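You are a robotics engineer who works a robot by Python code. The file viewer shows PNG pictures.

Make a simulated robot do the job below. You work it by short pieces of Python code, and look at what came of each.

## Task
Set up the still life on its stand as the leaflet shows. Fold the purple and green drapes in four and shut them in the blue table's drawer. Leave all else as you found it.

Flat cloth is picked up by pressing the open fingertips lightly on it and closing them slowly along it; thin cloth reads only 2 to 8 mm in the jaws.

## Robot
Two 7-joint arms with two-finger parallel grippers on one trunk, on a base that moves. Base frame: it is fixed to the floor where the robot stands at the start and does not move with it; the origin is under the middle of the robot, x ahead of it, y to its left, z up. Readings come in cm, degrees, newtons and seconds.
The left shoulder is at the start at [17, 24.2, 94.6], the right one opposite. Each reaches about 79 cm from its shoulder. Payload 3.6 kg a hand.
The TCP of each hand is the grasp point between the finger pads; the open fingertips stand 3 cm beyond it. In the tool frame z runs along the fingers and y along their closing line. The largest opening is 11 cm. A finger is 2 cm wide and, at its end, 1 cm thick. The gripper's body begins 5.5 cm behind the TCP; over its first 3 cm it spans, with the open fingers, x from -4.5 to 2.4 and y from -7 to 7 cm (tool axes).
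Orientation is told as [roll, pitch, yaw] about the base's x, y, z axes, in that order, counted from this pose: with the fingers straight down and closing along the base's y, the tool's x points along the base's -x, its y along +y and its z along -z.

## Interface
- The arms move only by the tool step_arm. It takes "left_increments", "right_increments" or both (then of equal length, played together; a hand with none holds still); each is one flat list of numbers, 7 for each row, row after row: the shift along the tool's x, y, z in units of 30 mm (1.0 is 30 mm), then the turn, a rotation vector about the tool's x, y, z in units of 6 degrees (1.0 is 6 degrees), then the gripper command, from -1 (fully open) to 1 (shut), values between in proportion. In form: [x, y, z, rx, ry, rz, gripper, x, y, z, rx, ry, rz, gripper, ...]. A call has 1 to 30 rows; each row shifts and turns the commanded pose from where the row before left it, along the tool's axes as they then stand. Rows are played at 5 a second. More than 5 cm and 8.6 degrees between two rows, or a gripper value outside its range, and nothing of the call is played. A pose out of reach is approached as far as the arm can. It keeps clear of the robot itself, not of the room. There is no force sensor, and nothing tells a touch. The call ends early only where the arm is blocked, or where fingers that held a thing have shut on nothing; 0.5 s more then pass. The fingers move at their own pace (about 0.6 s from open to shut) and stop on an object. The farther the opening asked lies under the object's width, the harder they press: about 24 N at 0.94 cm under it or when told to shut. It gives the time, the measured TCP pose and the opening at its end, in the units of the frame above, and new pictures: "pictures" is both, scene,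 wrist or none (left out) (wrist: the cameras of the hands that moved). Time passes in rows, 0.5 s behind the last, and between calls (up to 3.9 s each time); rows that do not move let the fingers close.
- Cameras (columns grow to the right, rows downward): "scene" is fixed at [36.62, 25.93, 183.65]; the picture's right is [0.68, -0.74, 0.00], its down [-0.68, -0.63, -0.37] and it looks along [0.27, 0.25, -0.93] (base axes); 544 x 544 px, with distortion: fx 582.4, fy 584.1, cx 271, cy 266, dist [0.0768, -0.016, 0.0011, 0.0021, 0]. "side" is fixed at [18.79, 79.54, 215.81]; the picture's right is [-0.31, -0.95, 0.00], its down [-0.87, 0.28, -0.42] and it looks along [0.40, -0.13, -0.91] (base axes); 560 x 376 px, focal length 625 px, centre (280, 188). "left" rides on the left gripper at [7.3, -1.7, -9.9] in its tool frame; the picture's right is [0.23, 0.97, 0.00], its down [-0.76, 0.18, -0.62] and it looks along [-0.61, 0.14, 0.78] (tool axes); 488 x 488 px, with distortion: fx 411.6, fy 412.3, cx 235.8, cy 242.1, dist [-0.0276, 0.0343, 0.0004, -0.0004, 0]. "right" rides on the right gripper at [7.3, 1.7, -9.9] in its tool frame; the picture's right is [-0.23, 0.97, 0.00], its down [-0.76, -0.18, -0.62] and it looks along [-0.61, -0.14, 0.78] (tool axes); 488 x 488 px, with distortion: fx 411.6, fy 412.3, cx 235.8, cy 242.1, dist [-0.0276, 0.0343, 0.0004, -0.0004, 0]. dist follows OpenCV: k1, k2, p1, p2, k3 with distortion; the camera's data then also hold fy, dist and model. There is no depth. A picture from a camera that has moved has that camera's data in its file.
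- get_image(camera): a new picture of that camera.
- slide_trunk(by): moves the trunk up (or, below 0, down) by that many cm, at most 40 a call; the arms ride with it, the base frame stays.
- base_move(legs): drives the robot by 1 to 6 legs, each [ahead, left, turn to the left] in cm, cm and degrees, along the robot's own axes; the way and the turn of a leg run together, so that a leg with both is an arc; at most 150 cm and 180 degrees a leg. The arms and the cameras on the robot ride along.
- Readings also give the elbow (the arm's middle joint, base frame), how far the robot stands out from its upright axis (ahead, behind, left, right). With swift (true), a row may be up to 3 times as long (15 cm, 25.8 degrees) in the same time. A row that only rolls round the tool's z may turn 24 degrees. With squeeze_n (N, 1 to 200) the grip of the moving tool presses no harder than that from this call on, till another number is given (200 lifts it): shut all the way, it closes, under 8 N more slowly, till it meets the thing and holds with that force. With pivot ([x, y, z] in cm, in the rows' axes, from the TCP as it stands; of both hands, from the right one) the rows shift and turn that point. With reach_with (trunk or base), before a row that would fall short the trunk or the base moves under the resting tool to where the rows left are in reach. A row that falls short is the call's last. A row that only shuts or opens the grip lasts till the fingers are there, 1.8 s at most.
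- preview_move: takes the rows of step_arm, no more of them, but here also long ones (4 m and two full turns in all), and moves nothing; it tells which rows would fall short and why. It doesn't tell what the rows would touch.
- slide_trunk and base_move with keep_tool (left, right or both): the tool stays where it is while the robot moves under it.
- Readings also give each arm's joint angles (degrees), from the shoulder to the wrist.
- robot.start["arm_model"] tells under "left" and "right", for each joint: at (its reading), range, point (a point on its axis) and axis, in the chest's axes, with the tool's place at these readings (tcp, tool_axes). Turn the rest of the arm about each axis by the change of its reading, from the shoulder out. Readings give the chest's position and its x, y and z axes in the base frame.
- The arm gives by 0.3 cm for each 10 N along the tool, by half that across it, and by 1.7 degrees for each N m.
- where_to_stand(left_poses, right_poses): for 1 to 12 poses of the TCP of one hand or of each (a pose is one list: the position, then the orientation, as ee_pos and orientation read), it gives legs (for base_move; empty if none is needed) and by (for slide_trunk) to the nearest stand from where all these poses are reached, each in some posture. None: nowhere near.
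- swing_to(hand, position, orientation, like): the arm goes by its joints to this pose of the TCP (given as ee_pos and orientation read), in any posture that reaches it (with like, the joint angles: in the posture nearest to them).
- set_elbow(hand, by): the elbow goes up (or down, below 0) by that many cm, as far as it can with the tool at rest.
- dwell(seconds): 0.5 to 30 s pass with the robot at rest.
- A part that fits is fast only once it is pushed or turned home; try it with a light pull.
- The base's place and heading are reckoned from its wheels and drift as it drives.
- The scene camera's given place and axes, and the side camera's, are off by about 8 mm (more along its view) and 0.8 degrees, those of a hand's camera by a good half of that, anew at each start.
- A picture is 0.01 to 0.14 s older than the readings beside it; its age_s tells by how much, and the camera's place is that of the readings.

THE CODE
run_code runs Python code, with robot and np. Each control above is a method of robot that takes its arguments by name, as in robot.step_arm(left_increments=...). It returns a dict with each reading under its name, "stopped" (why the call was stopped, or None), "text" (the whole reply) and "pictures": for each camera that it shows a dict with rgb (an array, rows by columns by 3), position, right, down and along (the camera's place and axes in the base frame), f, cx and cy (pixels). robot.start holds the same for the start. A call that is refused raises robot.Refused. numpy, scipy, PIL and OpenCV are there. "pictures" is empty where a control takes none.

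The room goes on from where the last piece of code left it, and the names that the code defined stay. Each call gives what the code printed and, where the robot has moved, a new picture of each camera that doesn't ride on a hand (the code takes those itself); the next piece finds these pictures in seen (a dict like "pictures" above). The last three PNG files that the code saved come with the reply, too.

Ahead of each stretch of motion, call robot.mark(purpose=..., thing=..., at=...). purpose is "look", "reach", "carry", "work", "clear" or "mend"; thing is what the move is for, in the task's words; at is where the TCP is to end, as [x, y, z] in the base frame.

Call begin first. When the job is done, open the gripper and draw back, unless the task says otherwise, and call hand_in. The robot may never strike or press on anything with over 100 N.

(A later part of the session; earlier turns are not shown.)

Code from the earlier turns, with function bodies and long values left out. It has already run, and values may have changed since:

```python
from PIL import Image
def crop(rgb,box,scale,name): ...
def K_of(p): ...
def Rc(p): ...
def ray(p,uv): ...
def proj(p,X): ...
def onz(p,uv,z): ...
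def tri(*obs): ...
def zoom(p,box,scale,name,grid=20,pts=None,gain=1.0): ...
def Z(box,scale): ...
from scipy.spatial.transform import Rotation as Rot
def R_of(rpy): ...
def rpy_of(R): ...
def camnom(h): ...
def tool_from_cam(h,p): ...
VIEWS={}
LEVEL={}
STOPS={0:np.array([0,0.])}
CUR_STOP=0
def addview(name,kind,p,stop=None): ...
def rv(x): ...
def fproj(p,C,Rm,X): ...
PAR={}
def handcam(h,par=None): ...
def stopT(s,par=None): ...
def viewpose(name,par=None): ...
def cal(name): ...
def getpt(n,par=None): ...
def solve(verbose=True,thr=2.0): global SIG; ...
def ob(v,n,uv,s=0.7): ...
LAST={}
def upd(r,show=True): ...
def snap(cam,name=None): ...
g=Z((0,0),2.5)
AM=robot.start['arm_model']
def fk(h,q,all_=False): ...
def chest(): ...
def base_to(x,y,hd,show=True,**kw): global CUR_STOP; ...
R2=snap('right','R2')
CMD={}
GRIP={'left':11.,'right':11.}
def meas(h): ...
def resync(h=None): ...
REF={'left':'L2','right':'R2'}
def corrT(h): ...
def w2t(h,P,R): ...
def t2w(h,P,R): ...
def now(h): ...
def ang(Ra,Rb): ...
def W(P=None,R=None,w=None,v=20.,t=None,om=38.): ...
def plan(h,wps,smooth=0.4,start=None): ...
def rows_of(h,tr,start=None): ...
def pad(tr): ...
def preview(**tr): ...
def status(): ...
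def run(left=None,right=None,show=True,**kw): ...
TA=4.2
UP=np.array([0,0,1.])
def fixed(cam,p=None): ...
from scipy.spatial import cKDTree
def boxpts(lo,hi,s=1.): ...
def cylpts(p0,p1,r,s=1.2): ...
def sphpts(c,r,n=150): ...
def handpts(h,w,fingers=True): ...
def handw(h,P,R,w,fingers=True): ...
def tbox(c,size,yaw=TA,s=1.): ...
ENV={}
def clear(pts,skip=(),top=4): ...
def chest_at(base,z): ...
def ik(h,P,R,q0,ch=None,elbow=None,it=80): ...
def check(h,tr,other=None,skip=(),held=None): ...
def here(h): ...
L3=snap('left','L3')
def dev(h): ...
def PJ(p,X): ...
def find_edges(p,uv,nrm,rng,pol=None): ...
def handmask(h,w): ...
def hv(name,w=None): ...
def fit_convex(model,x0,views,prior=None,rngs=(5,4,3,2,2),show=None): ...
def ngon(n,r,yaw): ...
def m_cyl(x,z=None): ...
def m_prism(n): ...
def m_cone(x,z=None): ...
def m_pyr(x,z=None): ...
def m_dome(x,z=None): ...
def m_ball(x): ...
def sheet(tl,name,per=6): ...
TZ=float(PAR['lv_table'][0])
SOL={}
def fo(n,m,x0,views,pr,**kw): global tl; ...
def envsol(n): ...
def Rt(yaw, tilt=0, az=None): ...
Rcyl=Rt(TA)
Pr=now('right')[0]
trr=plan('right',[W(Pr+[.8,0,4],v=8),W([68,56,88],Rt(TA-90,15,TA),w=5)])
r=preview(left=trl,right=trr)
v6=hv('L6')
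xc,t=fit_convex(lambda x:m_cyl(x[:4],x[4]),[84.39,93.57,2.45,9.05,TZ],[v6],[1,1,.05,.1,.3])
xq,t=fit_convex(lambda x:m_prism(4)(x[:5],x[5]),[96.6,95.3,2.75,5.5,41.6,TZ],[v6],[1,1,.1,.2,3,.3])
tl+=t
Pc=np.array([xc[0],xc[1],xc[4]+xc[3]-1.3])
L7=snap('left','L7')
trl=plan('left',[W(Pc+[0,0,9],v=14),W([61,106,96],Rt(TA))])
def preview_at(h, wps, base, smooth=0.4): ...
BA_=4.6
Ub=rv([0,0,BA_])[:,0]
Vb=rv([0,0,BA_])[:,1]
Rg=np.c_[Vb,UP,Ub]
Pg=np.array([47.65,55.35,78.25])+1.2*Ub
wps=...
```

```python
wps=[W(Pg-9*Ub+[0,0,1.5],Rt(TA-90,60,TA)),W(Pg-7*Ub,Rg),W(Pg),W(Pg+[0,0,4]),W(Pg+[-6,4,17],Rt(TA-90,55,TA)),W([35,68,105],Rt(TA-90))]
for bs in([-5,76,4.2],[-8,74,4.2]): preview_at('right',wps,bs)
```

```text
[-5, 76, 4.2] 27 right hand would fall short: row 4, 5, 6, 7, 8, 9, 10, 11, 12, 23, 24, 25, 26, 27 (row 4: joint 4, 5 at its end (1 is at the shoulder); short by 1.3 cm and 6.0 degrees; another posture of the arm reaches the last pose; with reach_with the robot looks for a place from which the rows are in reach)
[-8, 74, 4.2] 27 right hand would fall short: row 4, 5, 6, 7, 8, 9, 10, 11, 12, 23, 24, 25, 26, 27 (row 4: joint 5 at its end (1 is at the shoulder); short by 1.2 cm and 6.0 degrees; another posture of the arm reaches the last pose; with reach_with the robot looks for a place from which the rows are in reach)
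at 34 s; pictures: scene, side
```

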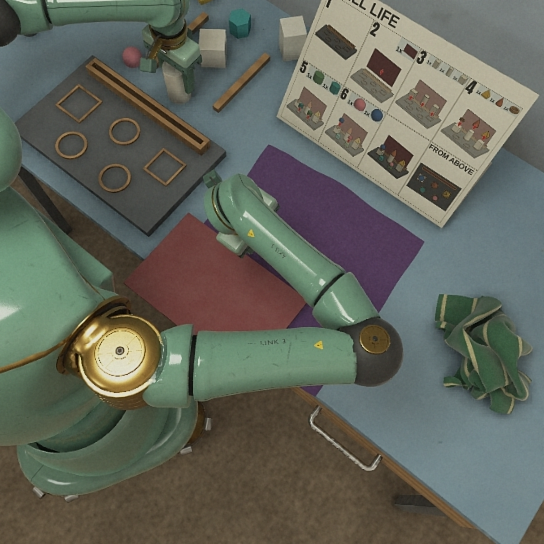

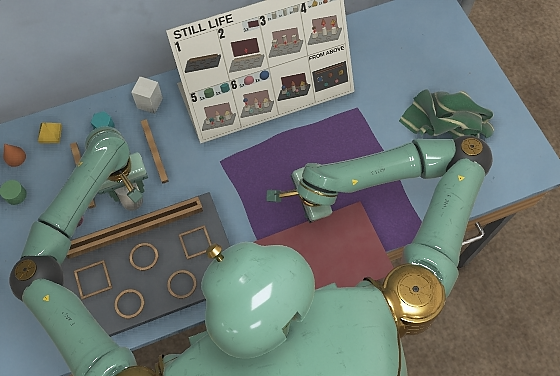

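```python
def unit(v): v=np.array(v,float); return v/np.linalg.norm(v)
def rod(a,t):
    K=np.array([[0,-a[2],a[1]],[a[2],0,-a[0]],[-a[1],a[0],0]]); return np.eye(3)+np.sin(t)*K+(1-np.cos(t))*K@K
def meet(ps,as_):
    A_=sum(np.eye(3)-np.outer(a,a) for a in as_); return np.linalg.solve(A_,sum((np.eye(3)-np.outer(a,a))@p for p,a in zip(ps,as_)))
GEO={}
for h in AM:
    ax=[unit(a) for a in AM[h]['axis']]; ps=[np.array(p) for p in AM[h]['point']]
    S_=meet(ps[:3],ax[:3]);W_=meet(ps[4:],ax[4:]); Rt0=Rot.from_matrix(np.array(AM[h]['tool_axes']).T).as_matrix()
    GEO[h]=dict(ax=ax,S=S_,W=W_,E=ps[3],Rt0=Rt0,wt=Rt0.T@(W_-np.array(AM[h]['tcp'])),at=np.array(AM[h]['at']),lim=np.array(AM[h]['range']))
    print(h,S_,W_,GEO[h]['wt'])
def sp1(a,u,v):
    u=u-a*(a@u);v=v-a*(a@v); return np.arctan2(a@np.cross(u,v),u@v)
def sp4(a,hh,u,dd):
    A_=hh@(u-a*(a@u));B_=hh@np.cross(a,u);Cc=dd-(hh@a)*(a@u);r=np.hypot(A_,B_)
    if abs(Cc)>r: return []
    return [np.arctan2(B_,A_)+sg*np.arccos(Cc/r) for sg in(1,-1)]
def dec3(R,a1,a2,a3):
    out=[]
    for t2 in sp4(a2,a1,a3,a1@R@a3):
        R2_=rod(a2,t2);t1=sp1(a1,R2_@a3,R@a3);R3_=(rod(a1,t1)@R2_).T@R;u=unit(np.cross(a3,[.3,.5,.8]));out.append([t1,t2,sp1(a3,u,R3_@u)])
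    return out
def wrap(q): return (q+180)%360-180
def frame(u,v): u=unit(u);v=unit(v-u*(u@v)); return np.c_[u,v,np.cross(u,v)]
def iks(h,P,R,sw,ch):
    # sw: elbow swivel in degrees, 0 = straight out sideways, +90 = up (for a wrist ahead)
    G=GEO[h];C,Rch=ch;ax=G['ax'];Rtt=Rch.T@R;Wt=Rch.T@(P-C)+Rtt@G['wt'];dv=Wt-G['S'];L=np.linalg.norm(dv);out=[]
    u=G['W']-G['E'];e_=G['S']-G['E']
    for t4 in sp4(ax[3],e_,u,(u@u+e_@e_-L*L)/2):
        q4=wrap(G['at'][3]+np.degrees(t4))
        if not G['lim'][3,0]<=q4<=G['lim'][3,1]: continue
        R4=rod(ax[3],t4);W1=G['E']+R4@u; sgn=1 if h=='left' else -1; dn=dv/L
        side=unit(np.cross(Rch.T@UP,dn))*sgn if abs((Rch@dn)[2])<.999 else np.array([0,sgn,0.]); up_=np.cross(dn,side)*sgn
        ed=side*np.cos(np.radians(sw))+up_*np.sin(np.radians(sw))
        R123=frame(dn,ed)@frame(W1-G['S'],G['E']-G['S']).T; E=C+Rch@(G['S']+R123@(G['E']-G['S']))
        for a_ in dec3(R123,*ax[:3]):
            for b_ in dec3((R123@R4).T@Rtt@G['Rt0'].T,*ax[4:]):
                q=wrap(G['at']+np.degrees(np.r_[a_,t4,b_])); m=np.minimum(q-G['lim'][:,0],G['lim'][:,1]-q)
                if m.min()>0: out.append((q,E,m.min()))
    return out
def swivel(h):
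    C,Rch=chest();G=GEO[h];S_=C+Rch@G['S'];P,R=meas(h);dn=unit(P+R@G['wt']-S_);sgn=1 if h=='left' else -1
    side=unit(np.cross(UP,dn))*sgn;up_=np.cross(dn,side)*sgn;e_=np.array(LAST[h+'_elbow'])-S_; return np.degrees(np.arctan2(e_@up_,e_@side))
def ranges(h,P,R,ch,mg=3):
    res={1:[],-1:[]}
    for sw in range(-90,121,10):
        for q,E,m in iks(h,P,R,sw,ch):
            if m>mg: res[1 if q[5]>0 else -1].append(sw)
    def fmt(l):
        l=sorted(set(l)); o=[]
        for v in l:
            if o and v-o[-1][1]==10:o[-1][1]=v
            else:o.append([v,v])
        return ' '.join('%d..%d'%tuple(k) for k in o) or '-'
    S_=ch[0]+ch[1]@GEO[h]['S']
    return 'L=%.0f  J6+: %-18s J6-: %s'%(np.linalg.norm(P+R@GEO[h]['wt']-S_),fmt(res[1]),fmt(res[-1]))
for h in('left','right'): print(h,swivel(h),iks(h,*meas(h),swivel(h),chest()))
for bs,z in(([-5,76,4.2],110),([5,76,4.2],120),([0,66,4.2],110),([0,90,4.2],110)):
    print(bs,z)
    for k in wps: print('  ',k['P'],ranges('right',np.array(k['P'],float),k['R'] if k['R'] is not None else Rg,chest_at(bs,z)))
```

```text
left [ 1.92 24.16  0.01] [24.57 34.21 18.38] [ -0.  -0. -19.]
right [  1.92 -24.18  -0.  ] [26.29 -7.18 22.24] [  0.    -0.01 -19.  ]
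left -6.916453918793857 [(array([  92.2 ,   27.78,  -83.3 ,   73.85, -134.16,  107.69, -167.69]), array([ 61.92, 111.13, 104.61]), np.float64(4.308498847723058)), (array([  92.2 ,   27.78,  -83.3 ,   73.85,  114.64, -107.7 ,   81.1 ]), array([ 61.92, 111.13, 104.61]), np.float64(49.36438897069297))]
right 0.7651943864409445 [(array([  99.34,   52.69,  -93.41,  136.12, -143.63,  103.39,  -39.08]), array([ 58.71,  27.5 , 108.22]), np.float64(7.884964641432532)), (array([  99.34,   52.69,  -93.41,  136.12,  101.06, -103.4 , -154.39]), array([ 58.71,  27.5 , 108.22]), np.float64(7.884964641432532))]
[-5, 76, 4.2] 110
   [39.88 54.72 79.75] L=26  J6+: -                  J6-: -
   [41.87 54.88 78.25] L=35  J6+: -80..30            J6-: -90..-90 -60..30
   [48.85 55.45 78.25] L=38  J6+: -80..30            J6-: -90..-80 -50..30
   [48.85 55.45 82.25] L=35  J6+: -80..30            J6-: -90..-70 -40..30
   [42.85 59.45 95.25] L=21  J6+: -                  J6-: -
   [35, 68, 105] L=34  J6+: -10..40            J6-: 0..30
[5, 76, 4.2] 120
   [39.88 54.72 79.75] L=32  J6+: -80..30            J6-: -90..-60 -30..30
   [41.87 54.88 78.25] L=43  J6+: -90..40            J6-: -80..40
   [48.85 55.45 78.25] L=45  J6+: -90..40            J6-: -80..40
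   [48.85 55.45 82.25] L=41  J6+: -90..40            J6-: -80..40
   [42.85 59.45 95.25] L=20  J6+: -                  J6-: -
   [35, 68, 105] L=27  J6+: -20..70            J6-: -20..50
[0, 66, 4.2] 110
   [39.88 54.72 79.75] L=25  J6+: -                  J6-: -
   [41.87 54.88 78.25] L=35  J6+: -90..-10           J6-: -90..-10
   [48.85 55.45 78.25] L=37  J6+: -90..20            J6-: -70..20
   [48.85 55.45 82.25] L=34  J6+: -90..20            J6-: -90..-90 -50..20
   [42.85 59.45 95.25] L=22  J6+: -                  J6-: -
   [35, 68, 105] L=37  J6+: -10..50            J6-: 0..50
[0, 90, 4.2] 110
   [39.88 54.72 79.75] L=26  J6+: -80..-30 10..20 40..100 J6-: -80..0 20..20 40..100
   [41.87 54.88 78.25] L=35  J6+: -80..60            J6-: -80..-40 -20..60
   [48.85 55.45 78.25] L=38  J6+: -50..50            J6-: -90..50
   [48.85 55.45 82.25] L=35  J6+: -70..40            J6-: -90..40
   [42.85 59.45 95.25] L=17  J6+: -                  J6-: -
   [35, 68, 105] L=26  J6+: -20..40            J6-: 10..10 40..40
at 34 s; pictures: none, as the robot has not moved
```

```python
SW=np.arange(-90,121,10)
def margins(h,P,R,ch,br):
    out=np.full(len(SW),-1.); qs=[None]*len(SW)
    for i,sw in enumerate(SW):
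        for q,E,m in iks(h,P,R,sw,ch):
            if np.sign(q[5])==br and m>out[i]: out[i]=m;qs[i]=q
    return out,qs
def path_ok(h,tr,ch,sw0,br=None,verbose=False):
    br=br or np.sign(LAST[h+'_joint angles'][5]); prev=None
    for n,(P,R,w) in enumerate(tr):
        m,qs=margins(h,P,R,ch,br); val=np.full(len(SW),-1.)
        for i in range(len(SW)):
            if m[i]<0: continue
            if prev is None: val[i]=m[i] if abs(SW[i]-sw0)<=10 else -1
            else:
                cs=[prev[0][j] for j in(i-1,i,i+1) if 0<=j<len(SW) and prev[1][j] is not None and np.abs(prev[1][j]-qs[i]).max()<45]
                val[i]=min(m[i],max(cs)) if cs else -1
        prev=(val,qs)
        if verbose: print(n,P,SW[val>2])
        if val.max()<0: return -1,n
    return round(val.max(),1),SW[val.argmax()]
def ride(h,base,dz=0):
    b0=LAST['robot x, y, heading']; Rd=rv([0,0,base[2]-b0[2]]); P,R=CMD[h]
    return np.r_[base[:2],dz]+Rd@(P-np.r_[b0[:2],0]),Rd@R,GRIP[h]
def wps_for(bs): return [W(Pg-9*Ub+[0,0,1],Rt(TA-90,65,TA)),W(Pg-7*Ub,Rg),W(Pg),W(Pg+[0,0,3]),W([bs[0]+47,bs[1]-8,104],Rt(TA-90))]
for z in(110,120):
  for bx in(-12,-5,2):
    for by in(72,80,88):
        bs=[bx,by,4.2]; tr=plan('right',wps_for(bs),start=ride('right',bs,z-110))
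        print(z,bs,path_ok('right',tr,chest_at(bs,z+.3),0))
```

```text
110 [-12, 72, 4.2] (-1, 3)
110 [-12, 80, 4.2] (-1, 3)
110 [-12, 88, 4.2] (-1, 3)
110 [-5, 72, 4.2] (-1, 2)
110 [-5, 80, 4.2] (-1, 2)
110 [-5, 88, 4.2] (-1, 2)
110 [2, 72, 4.2] (-1, 2)
110 [2, 80, 4.2] (-1, 1)
110 [2, 88, 4.2] (-1, 1)
120 [-12, 72, 4.2] (-1, 3)
120 [-12, 80, 4.2] (-1, 3)
120 [-12, 88, 4.2] (-1, 3)
120 [-5, 72, 4.2] (-1, 3)
120 [-5, 80, 4.2] (-1, 3)
120 [-5, 88, 4.2] (-1, 3)
120 [2, 72, 4.2] (-1, 2)
120 [2, 80, 4.2] (-1, 2)
120 [2, 88, 4.2] (-1, 2)
at 34 s; pictures: none, as the robot has not moved
```

```python
def allq(h,P,R,sw,ch):
    G=GEO[h]; lim=G['lim'].copy(); G['lim'][4:]=[-181,181]
    try: return iks(h,P,R,sw,ch)
    finally: G['lim'][:]=lim
for bs,z in(([-5,80,4.2],110),([0,80,4.2],120)):
  ch=chest_at(bs,z); print(bs,z)
  for f_ in(0,.2,.4,.6,.8,1):
    P=(Pg+[0,0,3])*(1-f_)+f_*np.array([bs[0]+47,bs[1]-8,104]); R=Rt(TA-90,90*(1-f_),TA); line=''
    for sw in(-70,-45,-20,0,25,50):
        L=allq('right',P,R,sw,ch); line+=' | %d: '%sw+' '.join('(%d,%d,%d)'%tuple(q[4:]) for q,_,_ in sorted(L,key=lambda t:-t[0][5])[:2])
    print(f_,line)
```

```text
[-5, 80, 4.2] 110
0  | -70: (150,12,-54) (-23,-12,131) | -45: (110,32,-10) (-53,-32,-174) | -20: (101,55,0) (-48,-55,-151) | 0: (99,74,3) (-39,-74,-135) | 25: (98,97,7) (-22,-97,-113) | 50: 
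0.2  | -70: (157,60,-84) (9,-60,128) | -45: (145,66,-57) (1,-66,159) | -20: (137,75,-34) (0,-75,-171) | 0: (132,85,-18) (1,-85,-149) | 25: (130,96,0) (8,-96,-121) | 50: (130,106,17) (18,-106,-94)
0.4  | -70: (142,116,-106) (39,-116,151) | -45: (151,113,-80) (45,-113,174) | -20: (160,106,-52) (48,-106,-165) | 0: (166,99,-30) (47,-99,-149) | 25: (172,89,-2) (172,89,-2) | 50: 
0.6  | -70:  | -45: (129,174,-118) (119,-174,-129) | -20: (-178,130,-62) (96,-130,-147) | 0: (-158,107,-37) (89,-107,-148) | 25: (-143,80,-12) (-143,80,-12) | 50: 
0.8  | -70:  | -45:  | -20: (-161,145,-68) (134,-145,-132) | 0: (-132,114,-45) (-132,114,-45) | 25: (-108,83,-31) (-108,83,-31) | 50: (-86,56,-27) (123,-56,-177)
1  | -70:  | -45:  | -20: (-153,159,-78) (167,-160,-117) | 0: (-117,125,-55) (150,-125,-147) | 25: (-89,97,-49) (150,-97,-169) | 50: (-63,76,-55) (159,-76,168)
[0, 80, 4.2] 120
0  | -70: (31,14,61) (-141,-14,-111) | -45: (70,33,26) (-92,-33,-135) | -20: (80,56,19) (-68,-56,-130) | 0: (85,75,16) (-52,-75,-121) | 25: (90,98,15) (-30,-98,-104) | 50: (95,119,16) (-3,-119,-81)
0.2  | -70: (151,36,-66) (-9,-36,131) | -45: (132,48,-36) (-22,-48,168) | -20: (123,64,-17) (-21,-64,-162) | 0: (120,78,-6) (-15,-78,-141) | 25: (119,94,6) (-3,-94,-116) | 50: 
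0.4  | -70: (150,83,-88) (18,-83,139) | -45: (150,86,-64) (20,-86,165) | -20: (151,88,-41) (23,-88,-169) | 0: (153,88,-22) (25,-88,-149) | 25: (155,88,2) (27,-88,-125) | 50: 
0.6  | -70: (135,134,-112) (55,-134,167) | -45: (155,125,-83) (64,-125,-174) | -20: (174,110,-53) (66,-110,-162) | 0: (-172,96,-31) (66,-96,-153) | 25: (-161,77,-5) (62,-77,-141) | 50: 
0.8  | -70:  | -45: (145,167,-110) (121,-167,-134) | -20: (-165,126,-62) (104,-126,-152) | 0: (-143,102,-41) (101,-102,-157) | 25: (-122,75,-24) (-122,75,-24) | 50: (-104,48,-12) (100,-48,-167)
1  | -70:  | -45:  | -20: (-152,139,-71) (135,-139,-143) | 0: (-123,113,-54) (130,-113,-160) | 25: (-96,86,-46) (133,-86,-176) | 50: (-69,64,-49) (145,-64,165)
at 34 s; pictures: none, as the robot has not moved
```

```python
Rg=np.c_[-Vb,-UP,Ub]
def wps_for(bs): return [W(Pg),W(Pg+[0,0,3]),W([bs[0]+46,bs[1]-8,104],Rt(TA+90))]
ENV['boardflat']=tbox([57.1,56.1,77.9],[18.9,29.9,.65],4.6)
for bx in(-5,0,4):
    for by in(74,80,86):
        bs=[bx,by,4.2]; tr=plan('right',wps_for(bs),start=(Pg-8*Ub,Rg,5)); ch=chest_at(bs,110.3)
        qa=np.array(LAST['right_joint angles']); qb=[q for q,_,_ in iks('right',Pg-9*Ub,Rg,0,ch) if q[5]<0]
        if not qb: print(bs,'none');continue
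        qb=qb[0]; cl=[]
        for f_ in np.linspace(0,1,12):
            P,R=fk('right',qa*(1-f_)+qb*f_); pts=handw('right',ch[0]+ch[1]@P,ch[1]@R,5); cl.append(cKDTree(ENV['boardflat']).query(pts)[0].min())
        print(bs,path_ok('right',tr,ch,0,-1),qb,np.round(cl,0))
```

```text
[-5, 74, 4.2] (np.float64(2.8), np.int64(-10)) [  46.33   54.41 -100.37  121.89  -33.98 -103.81   55.96] [ 8.  8.  9. 10. 10. 10.  9.  8.  5.  3.  3.  5.]
[-5, 80, 4.2] (np.float64(0.9), np.int64(-10)) [  6.39  59.97 -53.26 121.7  -56.88 -73.6   47.12] [8. 7. 8. 9. 9. 9. 8. 6. 5. 2. 2. 5.]
[-5, 86, 4.2] (np.float64(0.0), np.int64(-10)) [-19.68  53.2  -17.71 119.09 -75.61 -49.7   49.73] [ 8.  8. 10.  9.  9.  9.  7.  5.  5.  1.  2.  5.]
[0, 74, 4.2] (-1, 7) [  47.57   53.73 -111.16  125.56  -31.79 -117.4    62.15] [7. 4. 5. 6. 7. 7. 6. 5. 4. 1. 2. 5.]
[0, 80, 4.2] (-1, 6) [166.31 124.34 141.42 125.35 -68.78 -68.75  45.72] [ 6. 21. 40. 55. 63. 67. 67. 64. 57. 42. 21.  5.]
[0, 86, 4.2] (-1, 6) [-33.91  41.5   -5.14 122.68 -94.39 -40.16  54.32] [7. 6. 9. 7. 7. 7. 6. 3. 2. 0. 1. 5.]
[4, 74, 4.2] (-1, 6) [  57.18   47.56 -131.    127.29  -14.62 -143.91   80.77] [6. 3. 3. 4. 6. 5. 4. 4. 1. 0. 3. 5.]
[4, 80, 4.2] (-1, 5) [-32.54  42.94 -20.89 127.08 -88.23 -53.88  45.91] [5. 4. 4. 5. 3. 4. 4. 3. 2. 1. 1. 5.]
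[4, 86, 4.2] (-1, 6) [ -41.79   26.14    4.82  124.38 -125.51  -29.37   72.55] [ 5.  7. 10.  9.  8.  8.  7.  3.  0.  0.  1.  5.]
at 34 s; pictures: none, as the robot has not moved
```

```python
bs=[-9,78,4.2]
tr=plan('right',wps_for(bs),start=(Pg-8*Ub,Rg,5)); print(path_ok('right',tr,chest_at(bs,110.3),0,-1))
run(left=trl,show=False)
L8=snap('left','L8'); VIEWS['L8']['w']=5
robot.mark(purpose='reach',thing='backdrop board',at=Pg.tolist())
r=base_to(*bs,show=False); print(r['stopped']); resync(); status()
R6=snap('right','R6');VIEWS['R6']['w']=5
zoom(L8,(0,0,488,400),2,'a.png');zoom(R6,(0,0,488,400),2,'b.png')
```

```text
(np.float64(6.0), np.int64(-10))
None
left world [ 27.72 111.85  96.05] [ 0.1 -0.   5.3] meas-cmd [0. 0. 0.] [0. 0. 0.] w 4.96 q [109.9, 76.7, -85.6, 134.1, 138.8, -119.1, 99.4] elb [8.49, 133.11, 111.2]
right world [35.66 62.03 87.94] [ 15.   -0.2 -84.6] meas-cmd [0. 0. 0.] [0. 0. 0.] w 5.14 q [99.4, 52.8, -93.4, 136.4, -143.6, 103.5, -39.0] elb [26.9, 33.01, 108.2]
t 39.2 base [-7.89, 77.55, 4.1] chest [0.52, 78.54, 110.31]
at 39 s; pictures: scene, side, a.png, b.png
```

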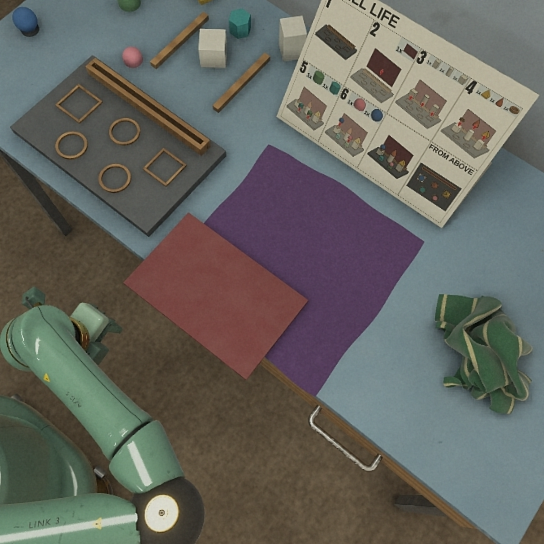

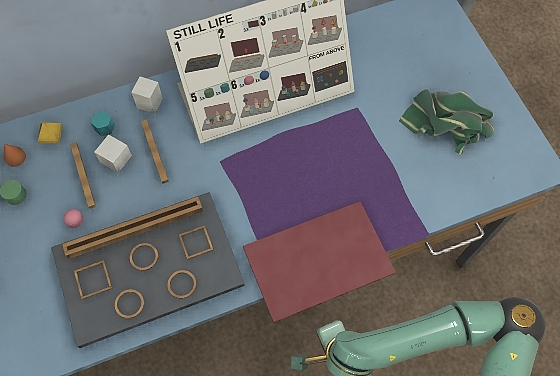

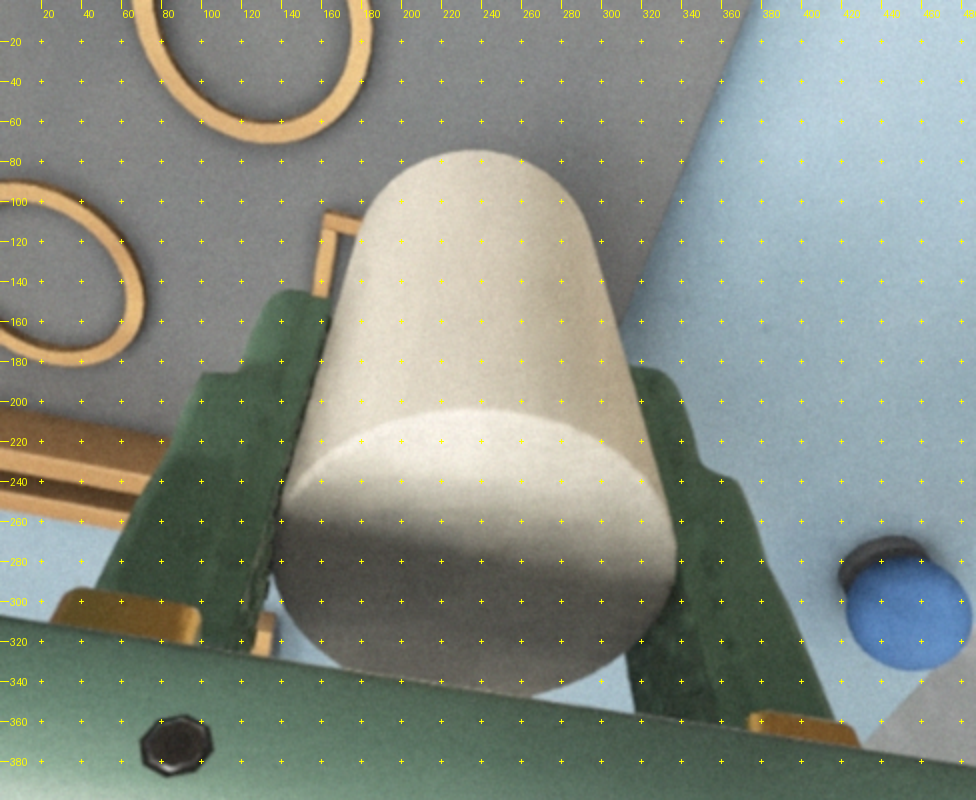

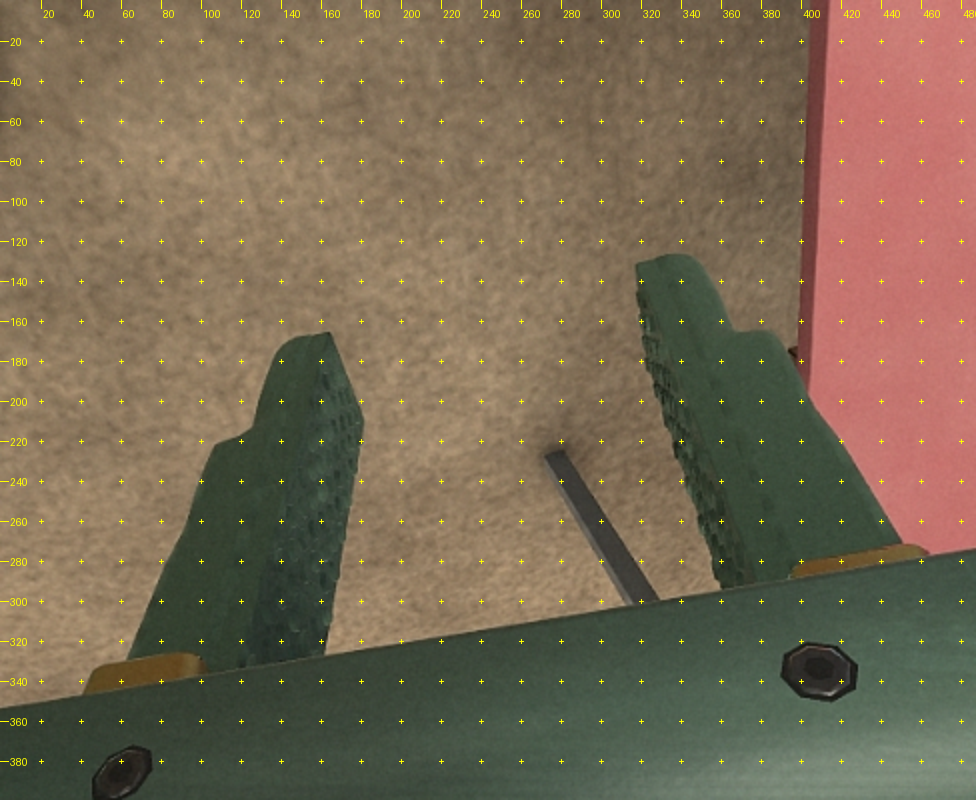

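```python
def carry_stop(prev,new):
    Rz,t=stopT(prev); c=np.r_[STOPS[new],0]; d_=Rz@c+t-c
    PAR['stop%s'%new]=np.array([d_[0],d_[1],PAR.get('stop%s'%prev,np.zeros(3))[2]])
carry_stop(1,2)
_base_to=base_to
def base_to(x,y,hd,**kw):
    prev=CUR_STOP; r=_base_to(x,y,hd,show=False,**kw); carry_stop(prev,CUR_STOP); resync()
    if r['stopped']: print('STOPPED',r['text'])
    return r
s=fixed('scene',seen['scene']);t_=fixed('side',seen['side'])
def m_board(x): return np.array([[x[0],x[1],0]])+np.array([[i*x[3]/2,j*x[4]/2,k] for i in(1,-1) for j in(1,-1) for k in(78.54,77.94)])@rv([0,0,x[2]]).T
xb,t=fit_convex(m_board,[57.1,56.1,4.6,18.9,29.9],[s,t_],rngs=(4,3,2,2)); print(xb); sheet(t,'a.png',2)
BA_=xb[2]; Ub=rv([0,0,BA_])[:,0];Vb=rv([0,0,BA_])[:,1]; Rg=np.c_[-Vb,-UP,Ub]
Pg=np.r_[xb[:2],78.25]-(xb[3]/2-1.2)*Ub; print(Pg)
Ppre=Pg-9*Ub+[0,0,1.5]
qa=np.array(LAST['right_joint angles']); ch=chest()
for sw in(-10,0,10):
    qb=[q for q,_,_ in iks('right',*w2t('right',Ppre,Rg),sw,ch) if q[5]<0][0]; cl=[];ps=[]
    for f_ in np.linspace(0,1,12):
        P,R=fk('right',qa*(1-f_)+qb*f_); pts=handw('right',ch[0]+ch[1]@P,ch[1]@R,5); cl.append(cKDTree(ENV['boardflat']).query(pts)[0].min()); ps.append(ch[0]+ch[1]@P)
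    print(sw,qb,np.round(cl,0))
print(np.array(ps))
```

```text
[57.1  56.27  4.54 18.82 29.9 ]
[48.92 55.62 78.25]
-10 [ 18.1   57.09 -60.09 121.68 -47.49 -74.37  40.21] [11. 10. 11. 12. 12. 12. 11. 10.  8.  5.  3.  5.]
0 [ 33.23  60.09 -78.44 121.68 -40.9  -84.74  47.79] [11. 10. 11. 12. 12. 12. 11.  9.  8.  5.  3.  5.]
10 [ 50.21  60.31 -98.61 121.68 -33.42 -95.18  56.09] [11. 10. 11. 12. 13. 12. 11.  9.  7.  4.  3.  5.]
[[35.63 62.04 88.13]
 [33.84 65.69 85.79]
 [31.87 69.36 84.65]
 [30.4  72.67 84.74]
 [30.02 75.2  85.72]
 [30.98 76.55 87.  ]
 [33.15 76.42 87.9 ]
 [36.   74.64 87.92]
 [38.77 71.26 86.82]
 [40.69 66.56 84.8 ]
 [41.2  61.02 82.31]
 [40.11 55.26 79.97]]
at 39 s; pictures: a.png
```

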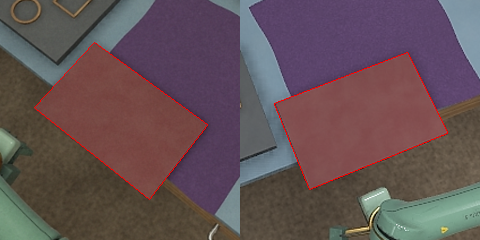

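```python
def swing(h,P,R,like):
    Pt,Rtt=w2t(h,P,R); r=upd(robot.swing_to(hand=h,position=Pt.tolist(),orientation=rpy_of(Rtt).tolist(),like=[float(v) for v in like]),False)
    if r['stopped']: print('STOPPED',r['text']); resync(h)
    else: CMD[h]=(Pt,Rtt)
    status(); return r
Ppre=Pg-10*Ub+[0,0,0.5]
qb=[q for q,_,_ in iks('right',*w2t('right',Ppre,Rg),-8,ch) if q[5]<0][0]; print(qb)
swing('right',Ppre,Rg,qb)
R7=snap('right','R7');VIEWS['R7']['w']=5.1
zoom(R7,(0,0,488,400),2.5,'a.png',pts=PJ(cal('R7'),m_board(xb)))
```

```text
[ 18.29  57.3  -62.97 120.74 -48.83 -76.71  43.09]
left world [ 27.36 111.43  96.02] [ 0.1 -0.   5.6] meas-cmd [ 0.03 -0.01 -0.03] [0. 0. 0.] w 4.96 q [109.8, 76.7, -85.6, 134.1, 138.8, -119.1, 99.4] elb [8.49, 133.11, 111.2]
right world [38.89 54.81 78.78] [-90.1   0.   94.7] meas-cmd [-0.06 -0.02  0.03] [-0.  -0.1  0.1] w 5.14 q [15.1, 56.6, -59.3, 121.0, -50.6, -74.6, 41.8] elb [7.99, 30.11, 90.69]
t 43.2 base [-7.89, 77.55, 4.1] chest [0.56, 78.53, 110.31]
at 43 s; pictures: scene, side, a.png
```

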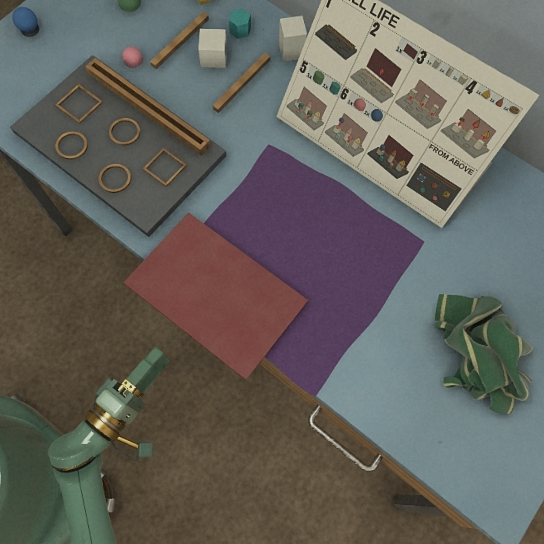

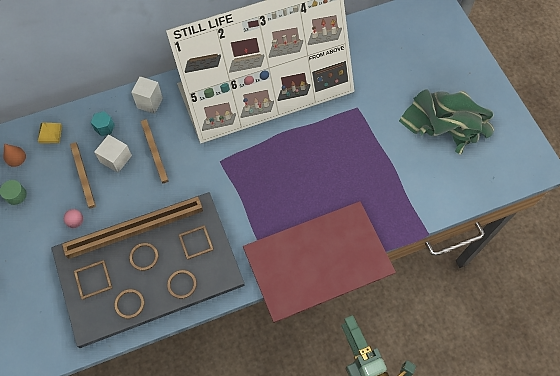

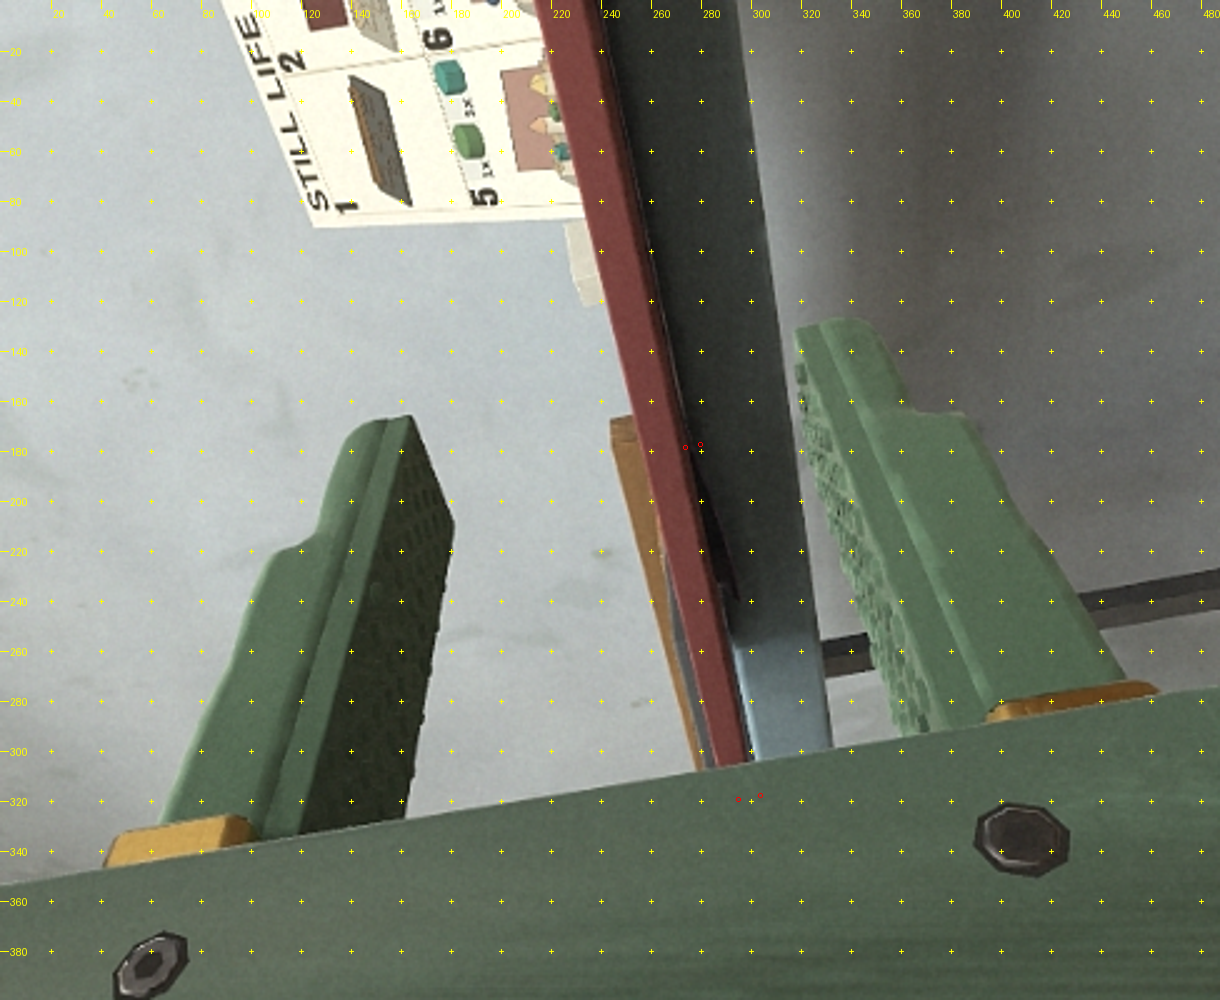

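```python
def onplane(p,uv,P0,n):
    v=ray(p,uv); return p['position']+v*((np.array(P0)-p['position'])@n)/(v@n)
v7=cal('R7'); E0=Pg-1.2*Ub
for uv in((533,0),(600,0),(620,355),(659,355),(716,767),(746,762)):
    X=onplane(v7,g(*uv),E0,Ub); print(uv,X)
s=fixed('scene',seen['scene']);t_=fixed('side',seen['side'])
Pw,Rw=t2w('right',*meas('right')); fp=Pw+np.array([[sx,-2.57-k,3] for sx in(1,-1) for k in(0,1)]+[[sx,-2.57-1.4,1.3] for sx in(1,-1)])@Rw.T
i0=zoom(s,(125,335,185,395),10,None,grid=10,pts=PJ(s,fp),gain=1.3);i1=zoom(t_,(325,305,385,365),10,None,grid=10,pts=PJ(t_,fp),gain=1.3)
Image.fromarray(np.hstack([i0,i1])).save('a.png')
```

```text
(533, 0) [48.09 50.91 78.98]
(600, 0) [48.07 51.15 77.95]
(620, 355) [47.6  57.06 78.93]
(659, 355) [47.58 57.23 78.19]
(716, 767) [46.65 69.01 78.94]
(746, 762) [46.65 69.   78.14]
at 43 s; pictures: a.png
```

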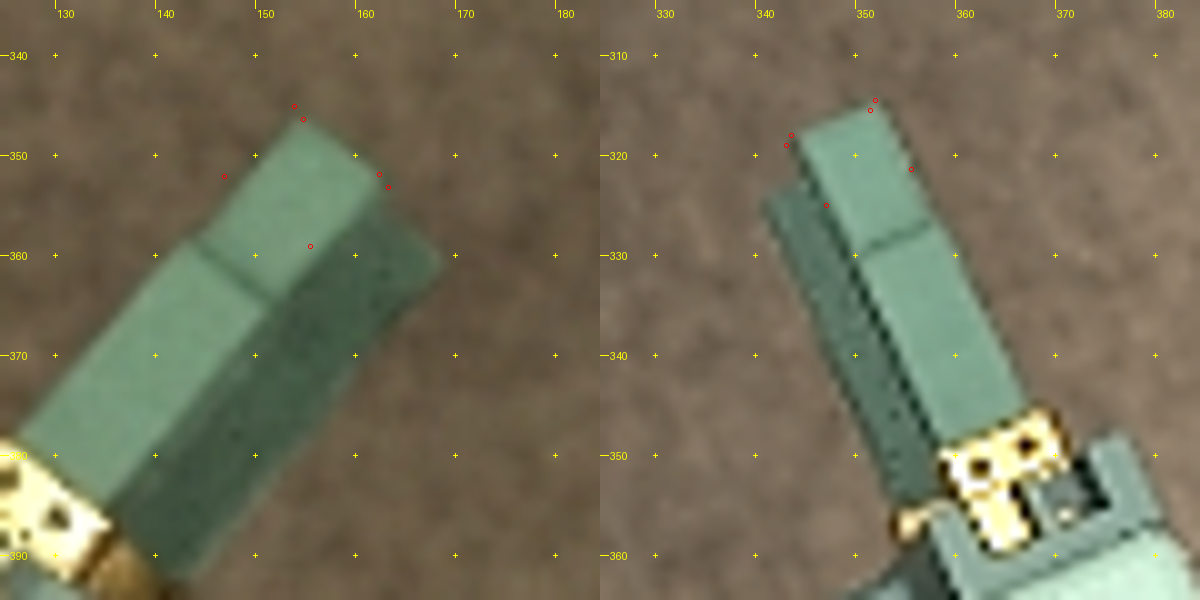

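```python
Pg[2]=78.6
run(right=plan('right',[W(Pg,Rg,v=10,w=4),W(w=0,t=.6),W(t=.4)],smooth=.3))
R8=snap('right','R8');VIEWS['R8']['w']=.8
if 0.4<LAST['right_width']<1.1:
    robot.mark(purpose='carry',thing='backdrop board',at=[76.3,94.6,97])
    bs=LAST['robot x, y, heading']
    tr=plan('right',[W(Pg+[0,0,3],v=8),W([bs[0]+47,bs[1]-8,105],Rt(TA+90))])
    HB=boxpts([-14.95,-.4,-1.2],[14.95,.4,17.7],1.5); ENV.pop('boardflat')
    check('right',tr,here('left'),held=HB); print(path_ok('right',tr,chest(),swivel('right'))); preview(right=tr)
zoom(R8,(0,0,488,400),2,'a.png')
```

```text
left world [ 27.38 111.42  96.01] [ 0.1 -0.   5.6] meas-cmd [ 0.05 -0.02 -0.04] [0. 0. 0.] w 4.96 q [109.9, 76.7, -85.6, 134.1, 138.9, -119.1, 99.4] elb [8.49, 133.11, 111.2]
right world [48.87 55.65 78.58] [-89.9   0.   94.6] meas-cmd [-0.04  0.03 -0.02] [-0.   0.1  0. ] w 0.78 q [29.4, 49.3, -58.7, 107.3, -45.4, -62.5, 36.5] elb [13.4, 33.12, 88.91]
t 51.1 base [-7.89, 77.55, 4.1] chest [0.58, 78.5, 110.26]
right 16 rows; least clearance: [(-5.6, 'table', 0), (0.7, 'held/stand', 5), (1.0, 'held/table', 0), (12.4, 'held/rail', 0), (16.7, 'stand', 4), (24.6, 'held/st2', 0)]
(np.float64(6.7), np.int64(-10))
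16 rows: every row is in reach
at 51 s; pictures: scene, side, a.png
```

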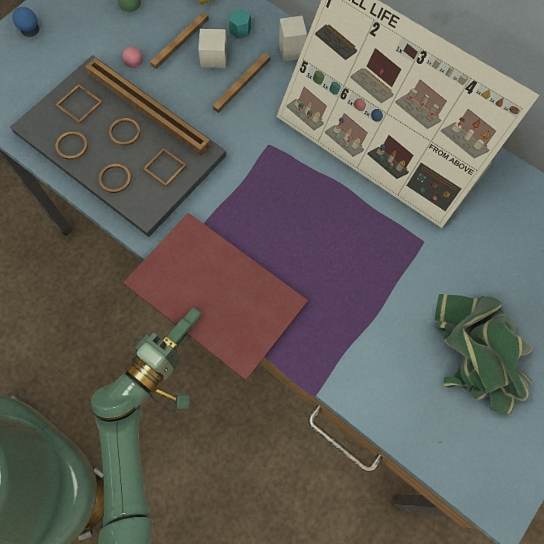

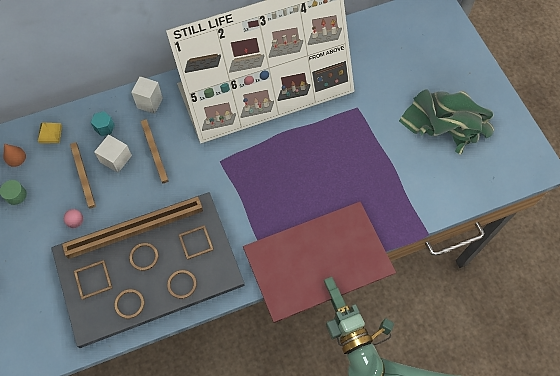

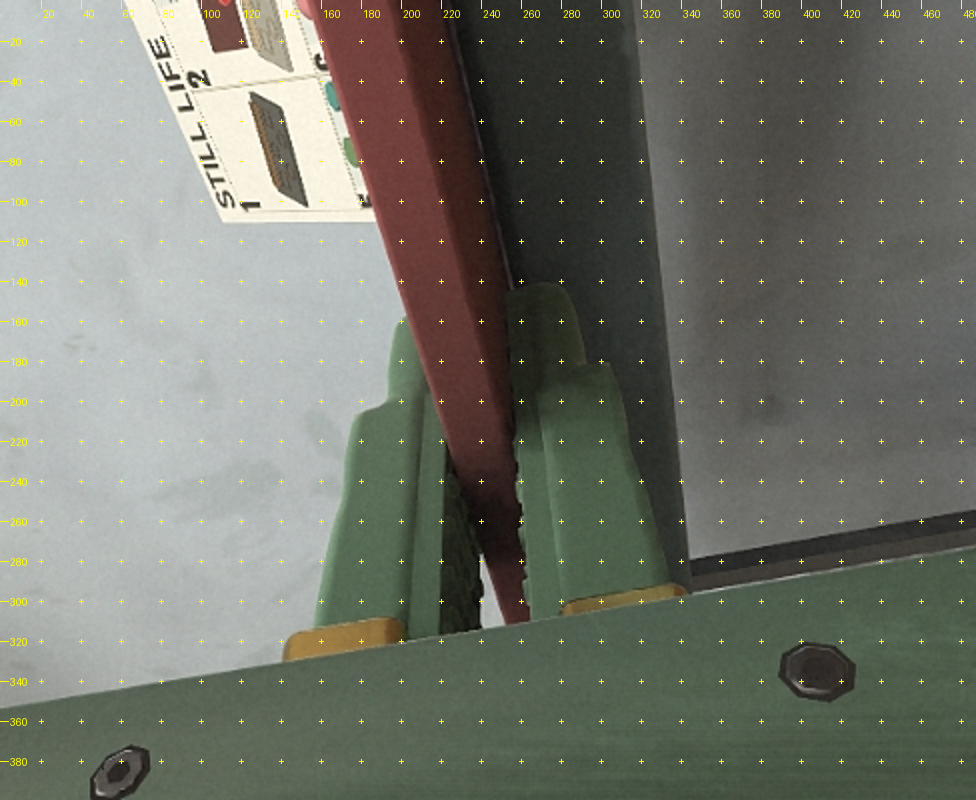

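```python
tr=plan('right',[W(Pg+[0,0,4],v=9),W(Pg+[-1.5,2,13],Rt(TA+90,66,TA),om=33),W([bs[0]+47,bs[1]-8,105],Rt(TA+90),om=33)])
check('right',tr,here('left'),held=HB); r=preview(right=tr)
if 'every row' in r['text']:
    run(right=tr)
    R9=snap('right','R9');VIEWS['R9']['w']=.8
    Pw,Rw=t2w('right',*meas('right'))
    zoom(R9,(0,0,488,400),2.5,'a.png',pts=PJ(cal('R9'),Pw+np.array([[xx,.4,17.62] for xx in np.linspace(-14.95,5,8)])@Rw.T))
```

```text
right 18 rows; least clearance: [(-5.5, 'table', 0), (1.1, 'held/table', 0), (2.7, 'held/stand', 0), (12.4, 'held/rail', 0), (17.7, 'stand', 0), (24.6, 'held/st2', 0)]
18 rows: every row is in reach
left world [ 27.38 111.43  96.01] [ 0.1 -0.   5.6] meas-cmd [ 0.05 -0.01 -0.04] [0. 0. 0.] w 4.96 q [109.8, 76.7, -85.7, 134.1, 138.8, -119.0, 99.3] elb [8.49, 133.11, 111.2]
right world [ 39.13  69.56 105.04] [-0.3 -0.2 94.3] meas-cmd [0.02 0.01 0.04] [ 0.2 -0.3  0.1] w 0.78 q [113.2, 30.7, -75.0, 105.9, 154.4, -135.3, 39.0] elb [32.81, 43.09, 115.41]
t 55.2 base [-7.89, 77.55, 4.1] chest [0.58, 78.53, 110.34]
at 55 s; pictures: scene, side, a.png
```

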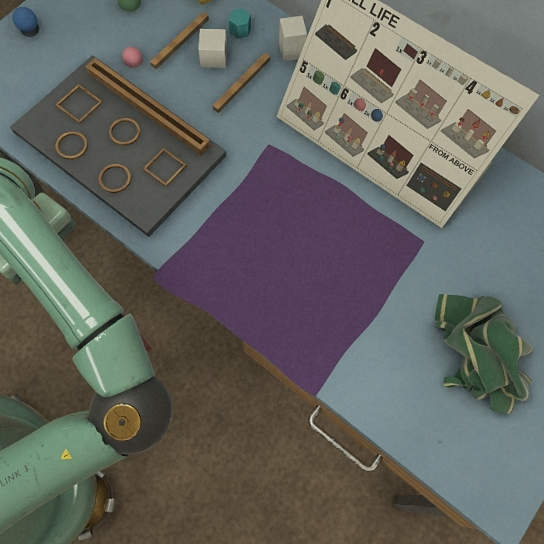

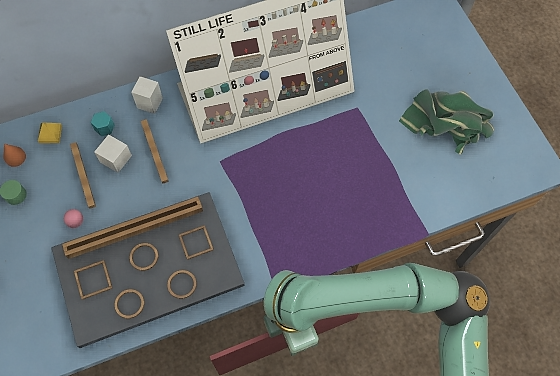

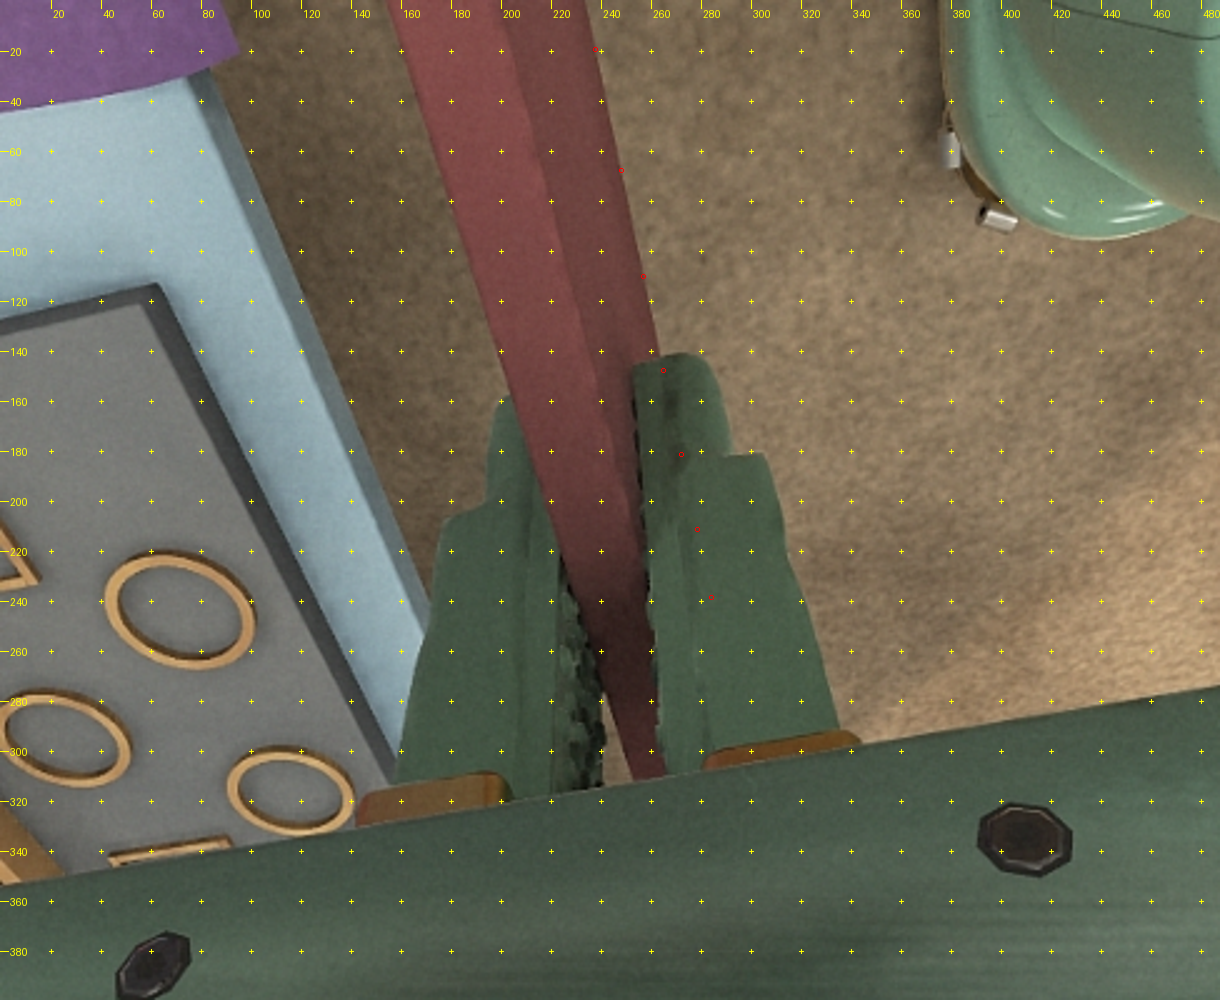

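```python
HIST=[]
def keep():
    global s,t_
    s=fixed('scene');t_=fixed('side');HIST.append((LAST['clock'],s,t_))
keep()
i0=zoom(L3,(190,150,240,205),12,None,grid=10);i1=zoom(R2,(350,15,400,70),12,None,grid=10)
Image.fromarray(np.hstack([i0,i1])).save('a.png')
robot.mark(purpose='carry',thing='backdrop board',at=[76.3,94.6,97.3])
r=base_to(29.2,102.6,4.1); status()
R10=snap('right','R10');VIEWS['R10']['w']=.8
L9=snap('left','L9');VIEWS['L9']['w']=5
zoom(R10,(0,0,488,400),2.5,'b.png',pts=PJ(cal('R10'),np.array([getpt(n) for n in LEVEL if LEVEL[n] in('rim','slot','stick','stand')])))
```

```text
left world [ 64.23 136.99  96.  ] [ 0.1 -0.   5.6] meas-cmd [0. 0. 0.] [0. 0. 0.] w 4.96 q [109.8, 76.7, -85.7, 134.1, 138.7, -119.0, 99.3] elb [45.5, 158.41, 111.2]
right world [ 75.9   95.16 104.98] [-0.2 -0.2 94.3] meas-cmd [0. 0. 0.] [0. 0. 0.] w 0.78 q [113.1, 30.7, -75.1, 105.9, 154.4, -135.2, 39.0] elb [69.81, 68.44, 115.4]
t 61.0 base [29.0, 103.36, 4.1] chest [37.57, 103.9, 110.34]
at 61 s; pictures: scene, side, a.png, b.png
```

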